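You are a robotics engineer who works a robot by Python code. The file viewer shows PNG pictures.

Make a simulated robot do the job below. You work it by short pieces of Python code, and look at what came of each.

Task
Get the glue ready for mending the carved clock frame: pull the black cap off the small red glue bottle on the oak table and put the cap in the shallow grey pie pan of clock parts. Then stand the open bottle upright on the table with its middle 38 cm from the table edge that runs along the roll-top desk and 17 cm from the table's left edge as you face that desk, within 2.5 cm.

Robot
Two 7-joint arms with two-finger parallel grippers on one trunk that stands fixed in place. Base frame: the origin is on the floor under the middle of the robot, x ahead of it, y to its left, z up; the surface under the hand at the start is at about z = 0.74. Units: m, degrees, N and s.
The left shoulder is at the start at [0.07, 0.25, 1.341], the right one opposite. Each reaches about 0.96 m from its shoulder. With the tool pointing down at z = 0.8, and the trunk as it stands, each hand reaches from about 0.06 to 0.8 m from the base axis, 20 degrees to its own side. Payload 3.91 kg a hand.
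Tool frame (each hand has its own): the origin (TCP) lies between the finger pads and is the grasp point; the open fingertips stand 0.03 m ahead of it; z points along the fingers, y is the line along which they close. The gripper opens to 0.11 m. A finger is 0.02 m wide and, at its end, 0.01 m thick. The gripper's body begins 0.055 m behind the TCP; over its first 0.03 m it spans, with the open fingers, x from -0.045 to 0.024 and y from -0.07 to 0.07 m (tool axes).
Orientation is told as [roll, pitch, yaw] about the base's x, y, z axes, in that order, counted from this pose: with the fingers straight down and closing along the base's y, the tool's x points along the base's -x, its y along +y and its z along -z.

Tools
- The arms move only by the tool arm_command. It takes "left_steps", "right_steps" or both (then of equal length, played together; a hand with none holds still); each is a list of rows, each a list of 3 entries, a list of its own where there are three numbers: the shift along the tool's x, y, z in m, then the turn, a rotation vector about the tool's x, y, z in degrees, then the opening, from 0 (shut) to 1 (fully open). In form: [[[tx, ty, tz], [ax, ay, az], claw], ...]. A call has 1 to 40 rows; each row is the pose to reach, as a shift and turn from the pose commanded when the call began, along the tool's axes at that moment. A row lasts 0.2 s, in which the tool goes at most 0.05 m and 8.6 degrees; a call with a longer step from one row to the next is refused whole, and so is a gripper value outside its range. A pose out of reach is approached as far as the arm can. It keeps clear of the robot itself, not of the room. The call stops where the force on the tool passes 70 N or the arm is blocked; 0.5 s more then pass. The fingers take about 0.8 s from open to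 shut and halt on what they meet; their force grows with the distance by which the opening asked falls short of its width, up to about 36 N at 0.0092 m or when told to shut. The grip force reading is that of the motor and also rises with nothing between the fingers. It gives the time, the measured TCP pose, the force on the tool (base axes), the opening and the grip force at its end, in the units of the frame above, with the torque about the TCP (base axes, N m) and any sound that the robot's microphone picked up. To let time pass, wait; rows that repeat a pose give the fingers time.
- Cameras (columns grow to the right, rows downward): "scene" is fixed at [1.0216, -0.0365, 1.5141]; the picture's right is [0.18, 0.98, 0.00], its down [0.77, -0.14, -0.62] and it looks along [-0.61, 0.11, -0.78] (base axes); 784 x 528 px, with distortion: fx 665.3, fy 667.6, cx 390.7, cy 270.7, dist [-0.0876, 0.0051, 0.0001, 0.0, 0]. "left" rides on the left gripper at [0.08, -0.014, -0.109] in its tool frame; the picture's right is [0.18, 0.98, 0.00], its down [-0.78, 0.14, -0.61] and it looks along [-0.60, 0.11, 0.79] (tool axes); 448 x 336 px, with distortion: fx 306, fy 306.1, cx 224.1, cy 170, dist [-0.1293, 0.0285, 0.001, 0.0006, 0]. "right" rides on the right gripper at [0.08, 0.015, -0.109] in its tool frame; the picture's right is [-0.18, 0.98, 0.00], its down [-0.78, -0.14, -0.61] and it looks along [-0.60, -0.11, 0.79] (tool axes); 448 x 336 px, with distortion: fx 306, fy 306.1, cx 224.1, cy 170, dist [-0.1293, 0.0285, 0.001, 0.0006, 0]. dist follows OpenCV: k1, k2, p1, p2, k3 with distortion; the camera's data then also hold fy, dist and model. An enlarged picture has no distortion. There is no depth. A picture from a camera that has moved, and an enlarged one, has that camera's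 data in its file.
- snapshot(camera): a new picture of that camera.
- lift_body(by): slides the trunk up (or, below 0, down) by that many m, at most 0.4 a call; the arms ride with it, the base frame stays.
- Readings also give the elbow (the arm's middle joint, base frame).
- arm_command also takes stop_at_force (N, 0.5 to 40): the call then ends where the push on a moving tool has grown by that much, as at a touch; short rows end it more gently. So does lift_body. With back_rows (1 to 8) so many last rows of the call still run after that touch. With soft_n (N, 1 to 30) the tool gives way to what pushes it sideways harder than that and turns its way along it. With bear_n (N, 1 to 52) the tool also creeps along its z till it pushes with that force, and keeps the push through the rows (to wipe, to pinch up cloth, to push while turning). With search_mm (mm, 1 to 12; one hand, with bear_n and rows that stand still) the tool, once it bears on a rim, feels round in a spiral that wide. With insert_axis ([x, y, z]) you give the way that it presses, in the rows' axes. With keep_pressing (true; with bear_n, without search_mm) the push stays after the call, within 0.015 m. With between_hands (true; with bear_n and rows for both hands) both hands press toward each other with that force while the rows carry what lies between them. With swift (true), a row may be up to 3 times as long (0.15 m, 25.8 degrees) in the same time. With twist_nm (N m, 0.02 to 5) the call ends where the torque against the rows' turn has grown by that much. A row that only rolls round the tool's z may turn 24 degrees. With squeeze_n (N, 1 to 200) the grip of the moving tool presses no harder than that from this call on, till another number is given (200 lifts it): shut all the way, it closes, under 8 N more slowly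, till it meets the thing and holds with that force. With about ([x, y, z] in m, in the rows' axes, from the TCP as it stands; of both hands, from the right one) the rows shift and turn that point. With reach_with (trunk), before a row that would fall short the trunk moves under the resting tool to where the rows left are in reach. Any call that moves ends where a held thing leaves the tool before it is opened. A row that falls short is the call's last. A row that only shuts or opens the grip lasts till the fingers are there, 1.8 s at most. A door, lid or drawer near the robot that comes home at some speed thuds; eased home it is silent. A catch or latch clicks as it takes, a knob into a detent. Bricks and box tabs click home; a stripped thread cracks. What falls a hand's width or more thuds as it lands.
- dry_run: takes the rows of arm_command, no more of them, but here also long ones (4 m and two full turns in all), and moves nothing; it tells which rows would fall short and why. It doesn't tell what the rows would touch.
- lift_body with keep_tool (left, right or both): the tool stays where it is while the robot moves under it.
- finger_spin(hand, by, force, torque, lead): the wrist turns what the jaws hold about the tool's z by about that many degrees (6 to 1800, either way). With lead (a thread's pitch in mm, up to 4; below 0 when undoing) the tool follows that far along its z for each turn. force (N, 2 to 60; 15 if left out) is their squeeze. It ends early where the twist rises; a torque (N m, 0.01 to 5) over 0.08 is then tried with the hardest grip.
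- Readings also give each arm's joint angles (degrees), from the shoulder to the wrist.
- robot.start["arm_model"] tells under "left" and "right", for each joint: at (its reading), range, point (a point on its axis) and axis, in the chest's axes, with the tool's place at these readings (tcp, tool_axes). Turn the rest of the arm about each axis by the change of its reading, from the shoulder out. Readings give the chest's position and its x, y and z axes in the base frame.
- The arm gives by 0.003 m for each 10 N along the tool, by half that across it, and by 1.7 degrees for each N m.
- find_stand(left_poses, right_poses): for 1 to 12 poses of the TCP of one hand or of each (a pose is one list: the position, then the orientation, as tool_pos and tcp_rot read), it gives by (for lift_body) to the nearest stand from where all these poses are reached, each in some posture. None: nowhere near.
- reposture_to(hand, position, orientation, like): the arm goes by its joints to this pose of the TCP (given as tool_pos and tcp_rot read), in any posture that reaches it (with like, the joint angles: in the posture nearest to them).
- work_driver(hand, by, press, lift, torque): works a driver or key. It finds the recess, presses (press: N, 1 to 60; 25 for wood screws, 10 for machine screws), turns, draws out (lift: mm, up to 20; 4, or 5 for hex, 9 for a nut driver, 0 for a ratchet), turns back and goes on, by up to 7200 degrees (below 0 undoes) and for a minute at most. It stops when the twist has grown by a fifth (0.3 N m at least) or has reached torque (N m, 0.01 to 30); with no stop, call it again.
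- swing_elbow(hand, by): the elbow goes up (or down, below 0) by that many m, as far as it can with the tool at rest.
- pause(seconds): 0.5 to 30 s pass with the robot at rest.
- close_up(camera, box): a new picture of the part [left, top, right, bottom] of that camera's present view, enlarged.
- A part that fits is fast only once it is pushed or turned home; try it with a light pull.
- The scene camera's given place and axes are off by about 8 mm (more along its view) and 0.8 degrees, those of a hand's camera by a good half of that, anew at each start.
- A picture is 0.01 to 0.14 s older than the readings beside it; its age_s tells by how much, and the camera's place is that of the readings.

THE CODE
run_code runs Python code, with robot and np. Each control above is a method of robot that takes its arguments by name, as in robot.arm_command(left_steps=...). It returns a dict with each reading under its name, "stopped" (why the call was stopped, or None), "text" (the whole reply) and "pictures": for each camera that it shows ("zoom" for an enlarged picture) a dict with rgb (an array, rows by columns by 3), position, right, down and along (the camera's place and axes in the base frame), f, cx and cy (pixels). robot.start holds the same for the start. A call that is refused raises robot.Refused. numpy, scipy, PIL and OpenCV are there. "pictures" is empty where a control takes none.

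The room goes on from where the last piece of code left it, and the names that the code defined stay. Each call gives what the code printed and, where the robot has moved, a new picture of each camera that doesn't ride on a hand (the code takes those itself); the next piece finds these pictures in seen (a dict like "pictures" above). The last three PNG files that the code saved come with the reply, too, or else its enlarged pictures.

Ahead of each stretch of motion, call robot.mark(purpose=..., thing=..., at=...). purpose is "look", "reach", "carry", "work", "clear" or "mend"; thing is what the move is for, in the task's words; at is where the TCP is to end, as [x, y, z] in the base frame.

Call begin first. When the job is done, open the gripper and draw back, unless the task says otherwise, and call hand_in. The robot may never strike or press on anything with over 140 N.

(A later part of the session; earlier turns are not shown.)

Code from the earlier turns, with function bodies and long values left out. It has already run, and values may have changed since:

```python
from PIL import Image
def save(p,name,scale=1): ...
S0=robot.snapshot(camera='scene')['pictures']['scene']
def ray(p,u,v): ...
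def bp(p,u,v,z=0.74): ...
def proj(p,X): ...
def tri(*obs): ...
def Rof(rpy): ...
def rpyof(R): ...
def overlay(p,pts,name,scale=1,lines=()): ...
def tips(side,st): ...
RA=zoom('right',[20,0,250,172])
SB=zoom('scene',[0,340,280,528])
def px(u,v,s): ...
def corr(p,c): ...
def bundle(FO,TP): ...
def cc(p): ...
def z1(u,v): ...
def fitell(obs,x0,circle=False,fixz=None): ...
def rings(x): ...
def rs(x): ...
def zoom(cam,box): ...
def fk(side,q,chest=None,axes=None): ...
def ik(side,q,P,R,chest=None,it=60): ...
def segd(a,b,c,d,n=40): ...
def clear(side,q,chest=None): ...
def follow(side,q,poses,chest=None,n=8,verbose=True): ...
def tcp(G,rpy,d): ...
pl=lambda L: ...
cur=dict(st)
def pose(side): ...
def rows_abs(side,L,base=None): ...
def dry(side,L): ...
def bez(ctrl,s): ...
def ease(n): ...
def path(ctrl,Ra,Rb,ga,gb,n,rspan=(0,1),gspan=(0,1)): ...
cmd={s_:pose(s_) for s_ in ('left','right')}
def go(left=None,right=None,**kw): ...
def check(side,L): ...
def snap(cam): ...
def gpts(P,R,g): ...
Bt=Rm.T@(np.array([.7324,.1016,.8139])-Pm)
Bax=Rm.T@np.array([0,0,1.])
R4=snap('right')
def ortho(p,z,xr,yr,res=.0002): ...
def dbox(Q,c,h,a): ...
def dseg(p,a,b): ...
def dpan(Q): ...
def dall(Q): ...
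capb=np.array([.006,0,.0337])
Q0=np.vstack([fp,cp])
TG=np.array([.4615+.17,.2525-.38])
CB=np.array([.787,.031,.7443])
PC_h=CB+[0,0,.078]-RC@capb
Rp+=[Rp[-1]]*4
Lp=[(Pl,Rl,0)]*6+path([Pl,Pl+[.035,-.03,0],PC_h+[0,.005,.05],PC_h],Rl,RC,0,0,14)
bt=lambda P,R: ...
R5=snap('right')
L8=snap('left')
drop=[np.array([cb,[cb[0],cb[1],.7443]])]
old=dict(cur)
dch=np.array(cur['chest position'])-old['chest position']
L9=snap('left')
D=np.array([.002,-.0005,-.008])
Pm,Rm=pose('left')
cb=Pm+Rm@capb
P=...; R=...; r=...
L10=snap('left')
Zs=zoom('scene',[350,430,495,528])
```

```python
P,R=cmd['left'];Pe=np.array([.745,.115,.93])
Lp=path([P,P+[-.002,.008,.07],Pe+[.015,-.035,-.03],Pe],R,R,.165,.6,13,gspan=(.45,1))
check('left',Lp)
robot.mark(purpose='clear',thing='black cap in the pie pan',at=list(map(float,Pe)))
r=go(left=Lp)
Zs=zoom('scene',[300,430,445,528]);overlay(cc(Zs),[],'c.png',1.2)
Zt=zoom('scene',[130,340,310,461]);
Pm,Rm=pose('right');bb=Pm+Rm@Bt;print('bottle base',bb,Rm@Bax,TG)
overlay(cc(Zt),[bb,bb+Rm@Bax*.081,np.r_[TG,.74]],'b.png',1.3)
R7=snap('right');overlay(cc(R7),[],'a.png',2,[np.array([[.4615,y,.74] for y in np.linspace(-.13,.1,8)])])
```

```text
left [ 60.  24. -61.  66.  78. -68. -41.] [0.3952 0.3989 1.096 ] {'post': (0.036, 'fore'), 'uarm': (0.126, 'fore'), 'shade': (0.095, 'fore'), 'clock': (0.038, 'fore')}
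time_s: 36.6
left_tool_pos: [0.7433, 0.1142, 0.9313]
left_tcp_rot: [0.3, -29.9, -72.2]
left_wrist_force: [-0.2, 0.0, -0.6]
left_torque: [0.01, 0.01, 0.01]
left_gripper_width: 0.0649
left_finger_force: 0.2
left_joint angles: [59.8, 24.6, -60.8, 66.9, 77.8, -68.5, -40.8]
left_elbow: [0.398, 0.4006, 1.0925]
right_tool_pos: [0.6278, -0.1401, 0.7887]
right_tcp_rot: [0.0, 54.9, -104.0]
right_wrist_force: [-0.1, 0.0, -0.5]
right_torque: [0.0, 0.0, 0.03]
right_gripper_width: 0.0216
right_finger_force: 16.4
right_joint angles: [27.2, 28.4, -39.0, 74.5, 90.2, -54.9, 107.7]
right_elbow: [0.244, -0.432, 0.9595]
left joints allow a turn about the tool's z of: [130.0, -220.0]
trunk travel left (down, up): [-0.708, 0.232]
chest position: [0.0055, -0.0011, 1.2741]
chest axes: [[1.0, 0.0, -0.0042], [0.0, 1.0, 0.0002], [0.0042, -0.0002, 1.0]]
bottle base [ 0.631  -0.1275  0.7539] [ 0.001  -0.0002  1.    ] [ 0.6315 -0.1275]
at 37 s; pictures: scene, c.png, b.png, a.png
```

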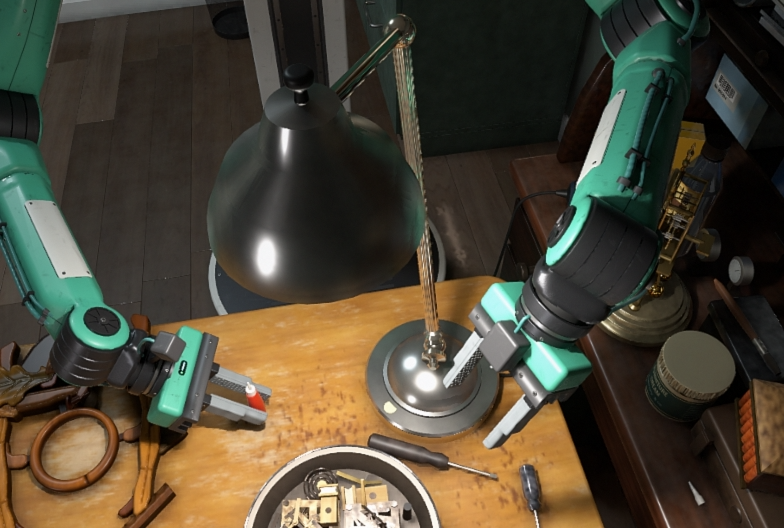

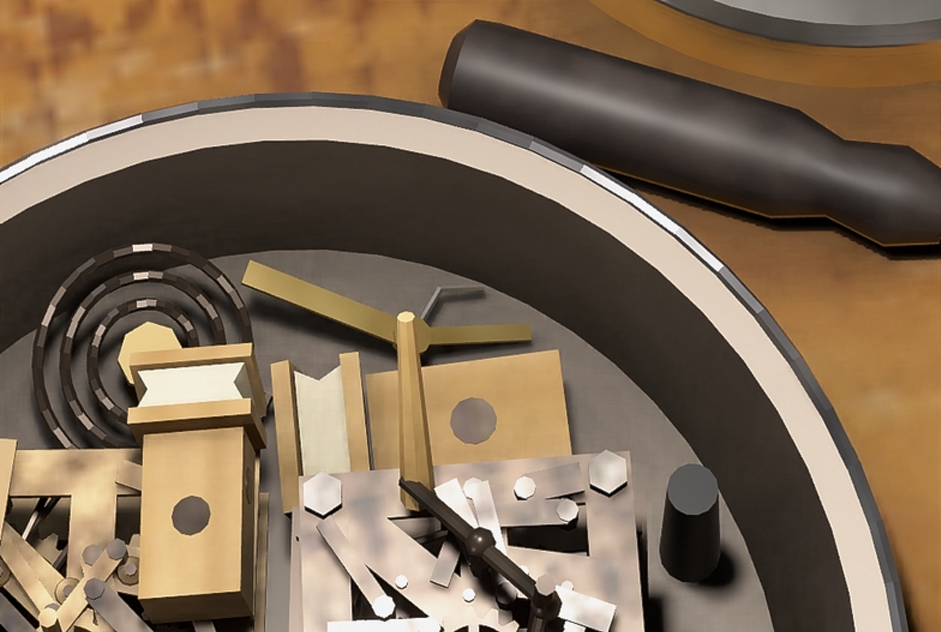

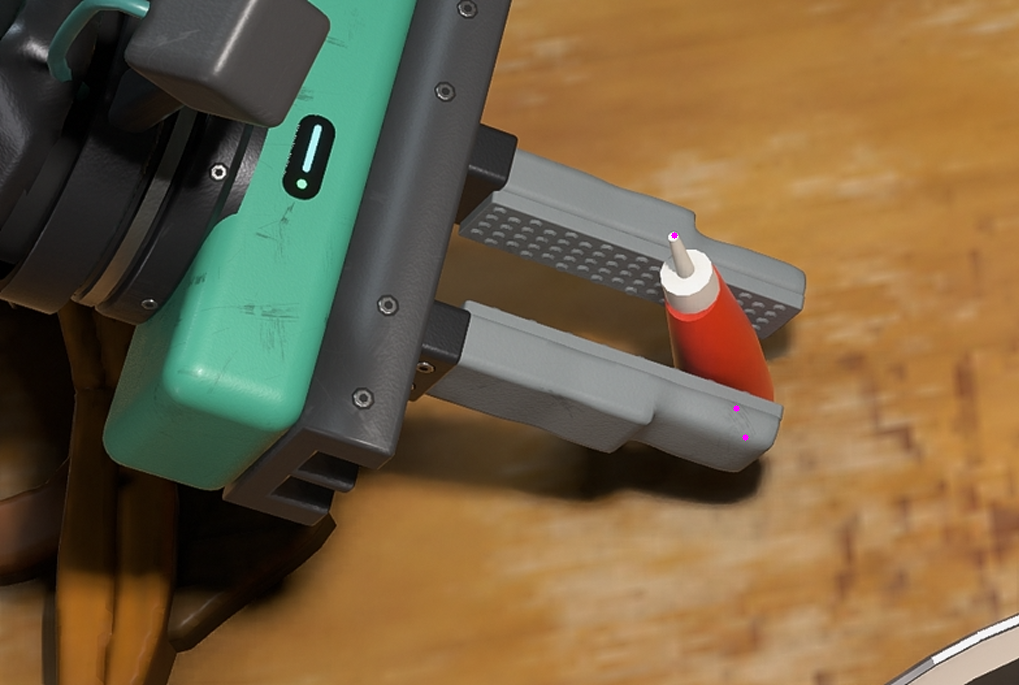

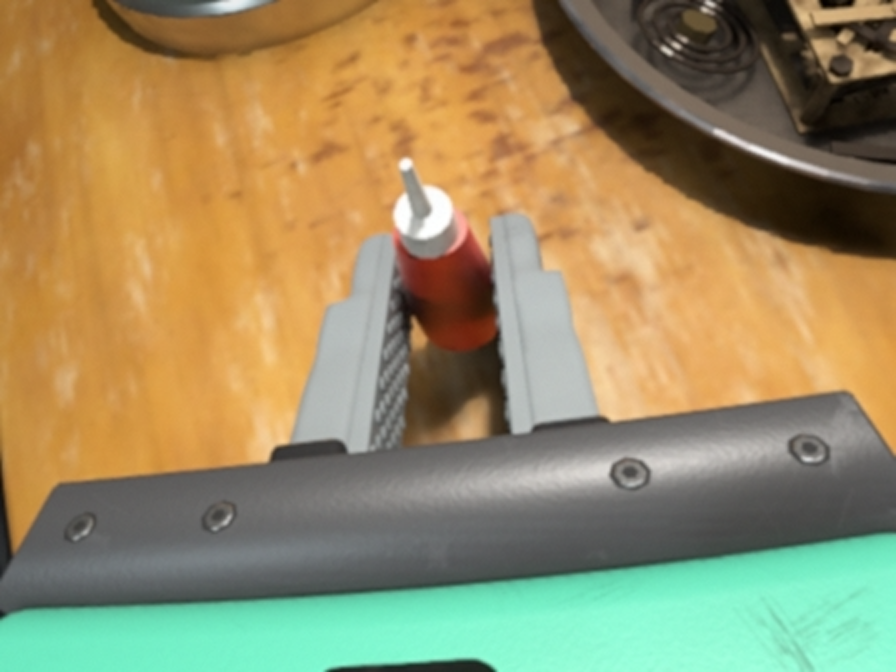

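```python
for u,v in [(62,30),(70,130),(92,300),(120,475)]: print('near',bp(cc(R5),*px(u,v,2)))
print('near',bp(cc(R7),*px(10,545,2)))
for u,v in [(5,258),(200,165),(630,2)]: print('desk',bp(cc(R4),*px(u,v,2)))
print('leaf',tri((cc(SB),*px(697,462,1.5)),(cc(RA),*px(856,104,2.5))))
g=gpts(Pm-[0,0,.014],Rm,.2);print(g[np.argsort(g[:,2])[[0,4,8]]],g[-6:])
```

```text
near [0.4643 0.1816 0.74  ]
near [0.4635 0.0963 0.74  ]
near [ 0.4644 -0.017   0.74  ]
near [ 0.4642 -0.1077  0.74  ]
near [ 0.4652 -0.1384  0.74  ]
desk [0.5216 0.2542 0.74  ]
desk [0.6394 0.2556 0.74  ]
desk [0.8669 0.2518 0.74  ]
leaf (array([ 0.6587, -0.2524,  0.7418]), [0.00010339448387742112, 0.00010339448387731301])
[[ 0.6217 -0.1192  0.7493]
 [ 0.6412 -0.132   0.7547]
 [ 0.6082 -0.1318  0.7601]] [[ 0.591  -0.2051  0.7679]
 [ 0.5831 -0.2369  0.7909]
 [ 0.6104 -0.21    0.7679]
 [ 0.6025 -0.2417  0.7909]
 [ 0.6298 -0.2148  0.7679]
 [ 0.6219 -0.2466  0.7909]]
at 37 s; pictures: none, as the robot has not moved
```

```python
P,R=cmd['right'];D=np.array([.0015,.0008,0])
robot.mark(purpose='carry',thing='open glue bottle, to stand on the oak table',at=list(map(float,P+D-[0,0,.014])))
r=go(right=[(P+D*min(1,d/.008)-[0,0,d],R,0) for d in (.003,.006,.009,.011,.012,.013,.014,.015,.016,.017)],stop_at_force=2)
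Pm,Rm=pose('right');bb=Pm+Rm@Bt;print('bottle base',bb,Rm@Bax)
R8=snap('right');overlay(cc(R8),[],'a.png',2)
Zt=zoom('scene',[130,340,310,461]);overlay(cc(Zt),[bb,bb+Rm@Bax*.081],'b.png',1.2)
```

```text
time_s: 38.9
left_tool_pos: [0.7433, 0.1145, 0.9314]
left_tcp_rot: [0.3, -29.9, -72.2]
left_wrist_force: [0.8, -0.2, -0.1]
left_torque: [0.0, 0.01, 0.01]
left_gripper_width: 0.0649
left_finger_force: 0.1
left_joint angles: [59.8, 24.6, -60.8, 66.9, 77.8, -68.5, -40.8]
left_elbow: [0.3943, 0.4035, 1.0934]
right_tool_pos: [0.629, -0.1398, 0.7763]
right_tcp_rot: [0.1, 54.9, -104.0]
right_wrist_force: [-0.1, -0.4, 0.9]
right_torque: [0.01, -0.01, 0.03]
right_gripper_width: 0.0216
right_finger_force: 16.3
right_joint angles: [27.1, 27.3, -38.8, 72.0, 90.6, -54.7, 105.3]
right_elbow: [0.2476, -0.4206, 0.9553]
right joints allow a turn about the tool's z of: [60.0, -270.0]
trunk travel left (down, up): [-0.708, 0.232]
chest position: [0.0054, -0.001, 1.2741]
chest axes: [[1.0, 0.0, -0.0042], [0.0, 1.0, 0.0002], [0.0042, -0.0002, 1.0]]
stopped in row 9 (right hand): the force on the tool changed by as much as was asked; the commanded pose now lies on the row's line, as far along as the tool got
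bottle base [ 0.6323 -0.1272  0.7415] [0. 0. 1.]
at 39 s; pictures: scene, a.png, b.png
```

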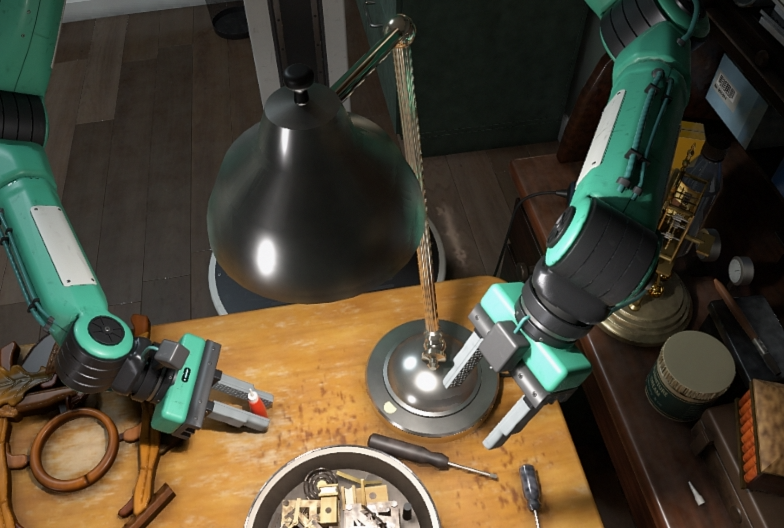

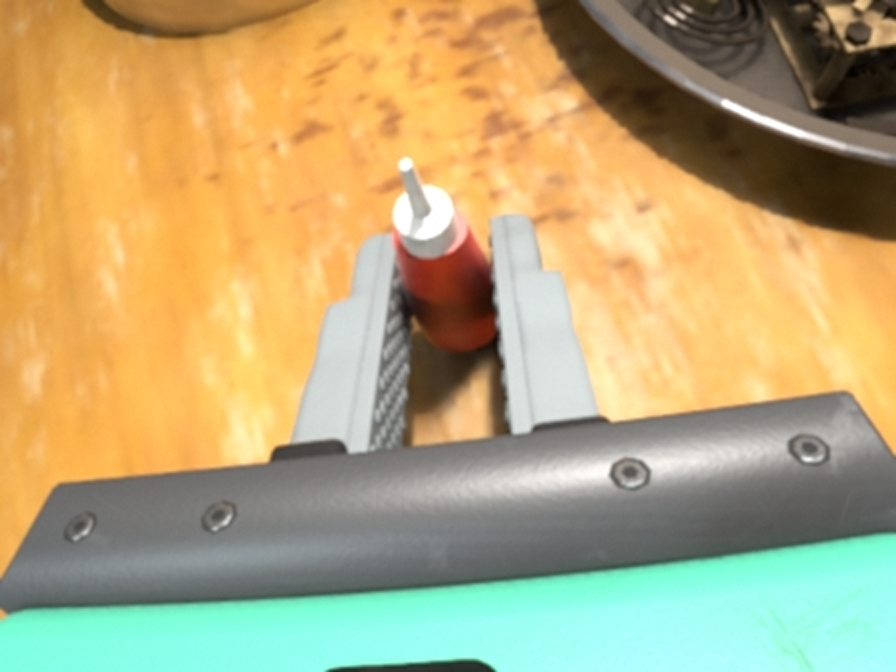

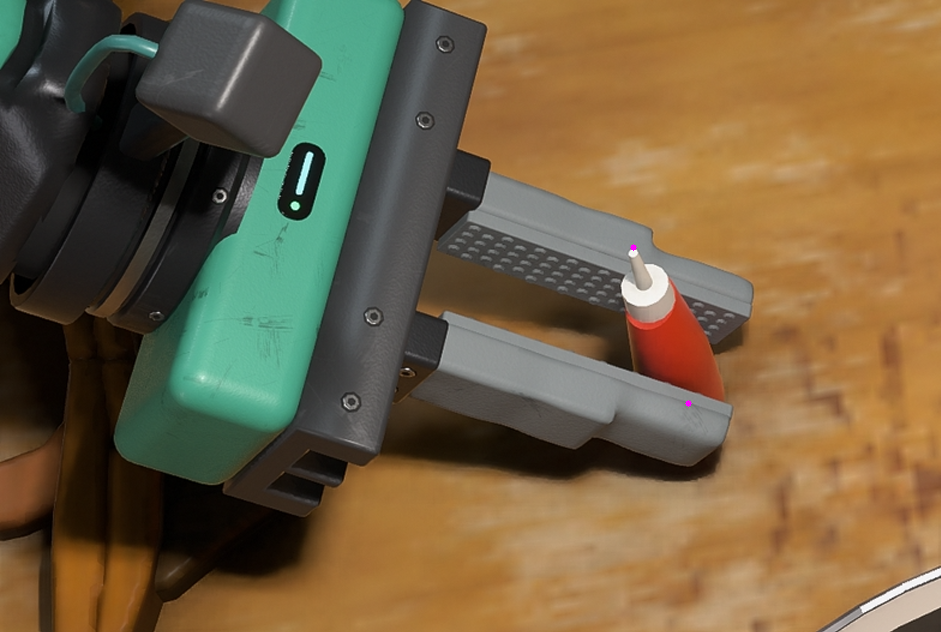

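```python
P,R=cmd['right'];Pe=P-R[:,2]*.10+[0,0,.06]
robot.mark(purpose='clear',thing='open glue bottle standing on the table',at=list(map(float,Pe)))
Rp=[(P,R,.24),(P,R,.32),(P,R,.42)]+path([P,P-R[:,2]*.06+[0,0,.005],Pe],R,R,.45,.8,11)
check('right',Rp)
r=go(right=Rp)
R9=snap('right');overlay(cc(R9),[],'a.png',2)
Zt=zoom('scene',[190,360,330,454]);overlay(cc(Zt),[[.633,-.1265,.74],[.633,-.1265,.821]],'b.png',1.2)
S9=snap('scene');Image.fromarray(np.vstack([S0['rgb'],S9['rgb']]).astype(np.uint8)).save('c.png')
```

```text
right [ 27.  41. -34.  89.  95. -61. 116.] [ 0.2221 -0.5066  1.006 ] {'post': (0.231, 'cam'), 'uarm': (0.283, 'cam'), 'shade': (0.172, 'cam'), 'clock': (0.491, 'cam')}
time_s: 42.4
left_tool_pos: [0.7434, 0.1142, 0.9314]
left_tcp_rot: [0.3, -29.9, -72.2]
left_wrist_force: [0.3, 0.1, -0.7]
left_torque: [-0.03, -0.02, -0.01]
left_gripper_width: 0.0649
left_finger_force: 0.1
left_joint angles: [59.8, 24.6, -60.8, 66.9, 77.8, -68.5, -40.8]
left_elbow: [0.3943, 0.4035, 1.0934]
right_tool_pos: [0.609, -0.218, 0.8916]
right_tcp_rot: [0.0, 55.2, -104.1]
right_wrist_force: [-1.2, 0.0, 0.6]
right_torque: [0.03, -0.02, 0.01]
right_gripper_width: 0.0878
right_finger_force: 0.1
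right_joint angles: [26.1, 40.8, -32.7, 89.1, 94.8, -61.3, 115.6]
right_elbow: [0.2227, -0.5035, 1.0018]
right joints allow a turn about the tool's z of: [60.0, -280.0]
trunk travel left (down, up): [-0.708, 0.232]
chest position: [0.0053, -0.0015, 1.2741]
chest axes: [[1.0, 0.0, -0.0041], [0.0, 1.0, 0.0005], [0.0041, -0.0005, 1.0]]
at 42 s; pictures: scene, a.png, b.png, c.png
```

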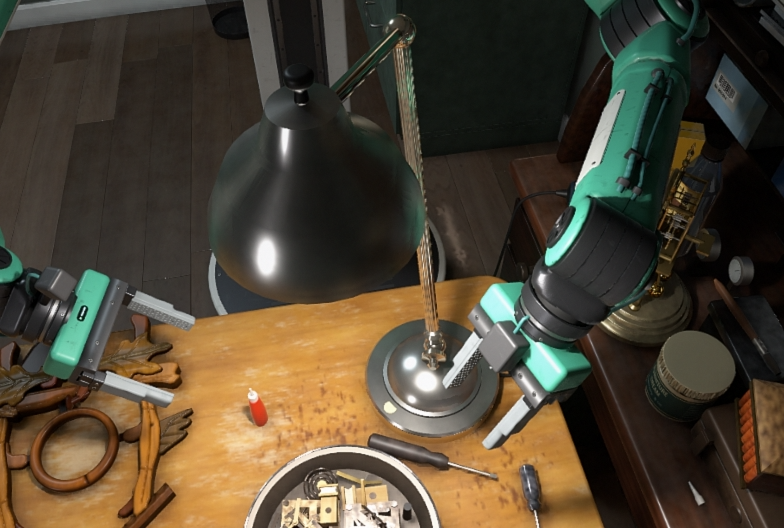

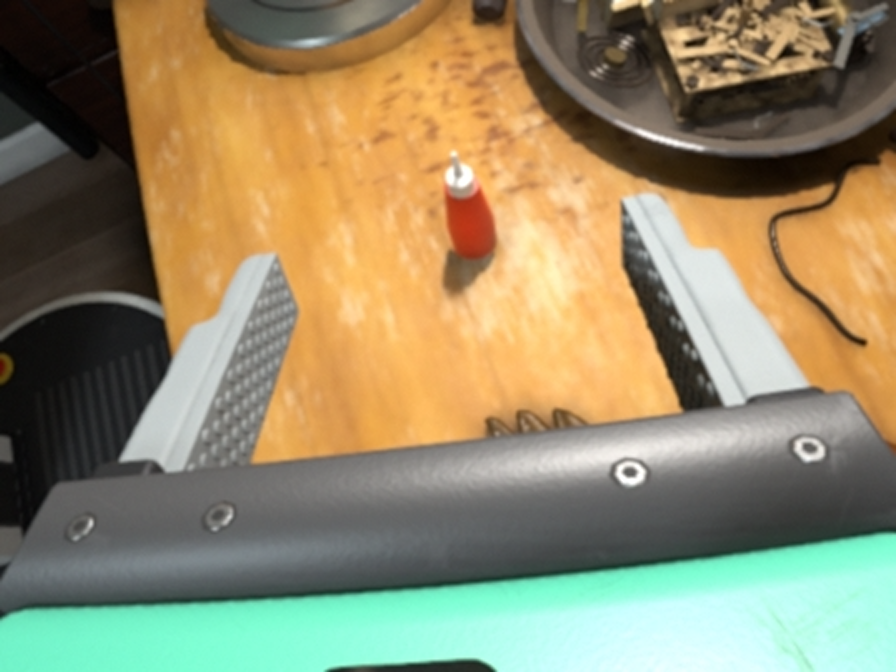

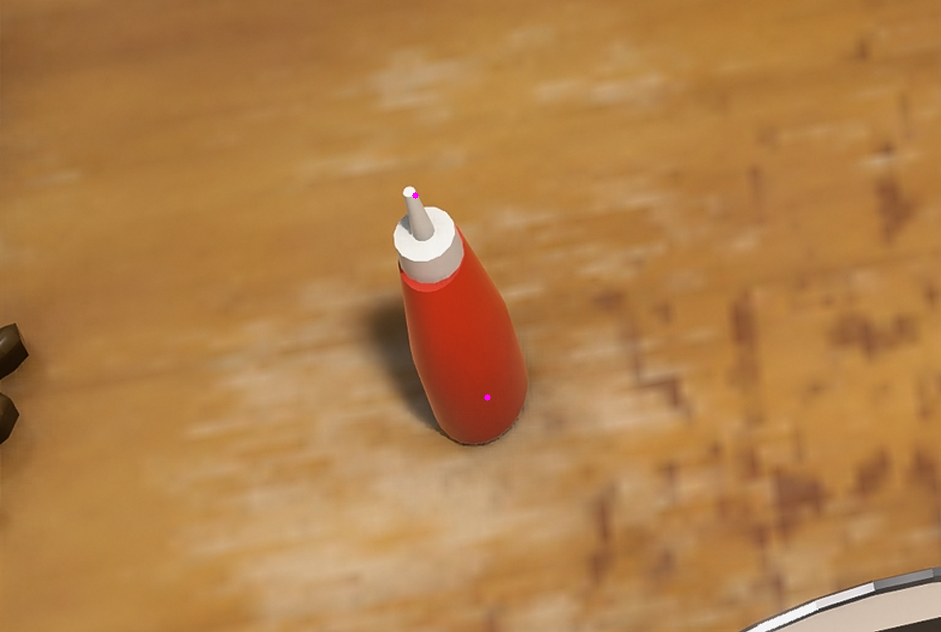

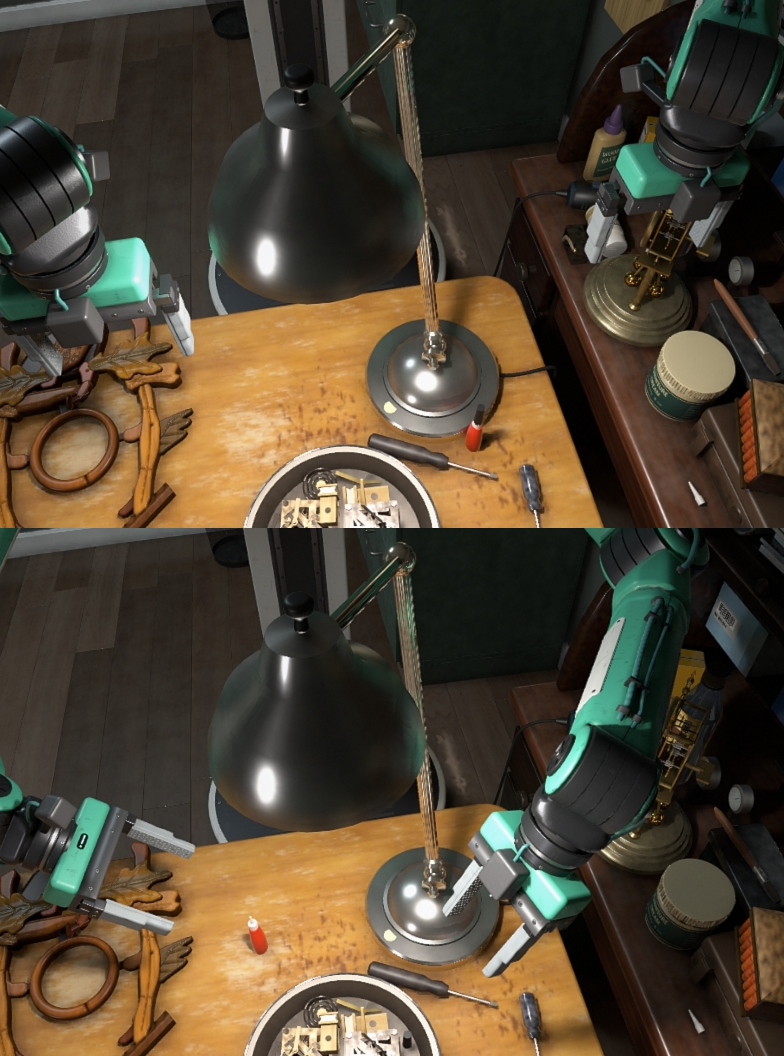

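```python
tip,e=tri((cc(Zt),*px(409,192,1.2)),(cc(R9),*px(454,154,2)))
print(tip,e,'from desk edge %.3f, from left edge %.3f'%(.2535-tip[1],tip[0]-.463))
print([bp(cc(R9),*px(u,v,2)) for u,v in [(116,30),(140,190),(168,340)]])
```

```text
[ 0.6332 -0.1281  0.8211] [0.0010924066256326136, 0.0010924066256325347] from desk edge 0.382, from left edge 0.170
[array([0.4632, 0.1323, 0.74  ]), array([ 0.463 , -0.0113,  0.74  ]), array([ 0.4635, -0.1129,  0.74  ])]
at 42 s; pictures: none, as the robot has not moved
```

Request:
hand_in()

```text
Handed in.
```

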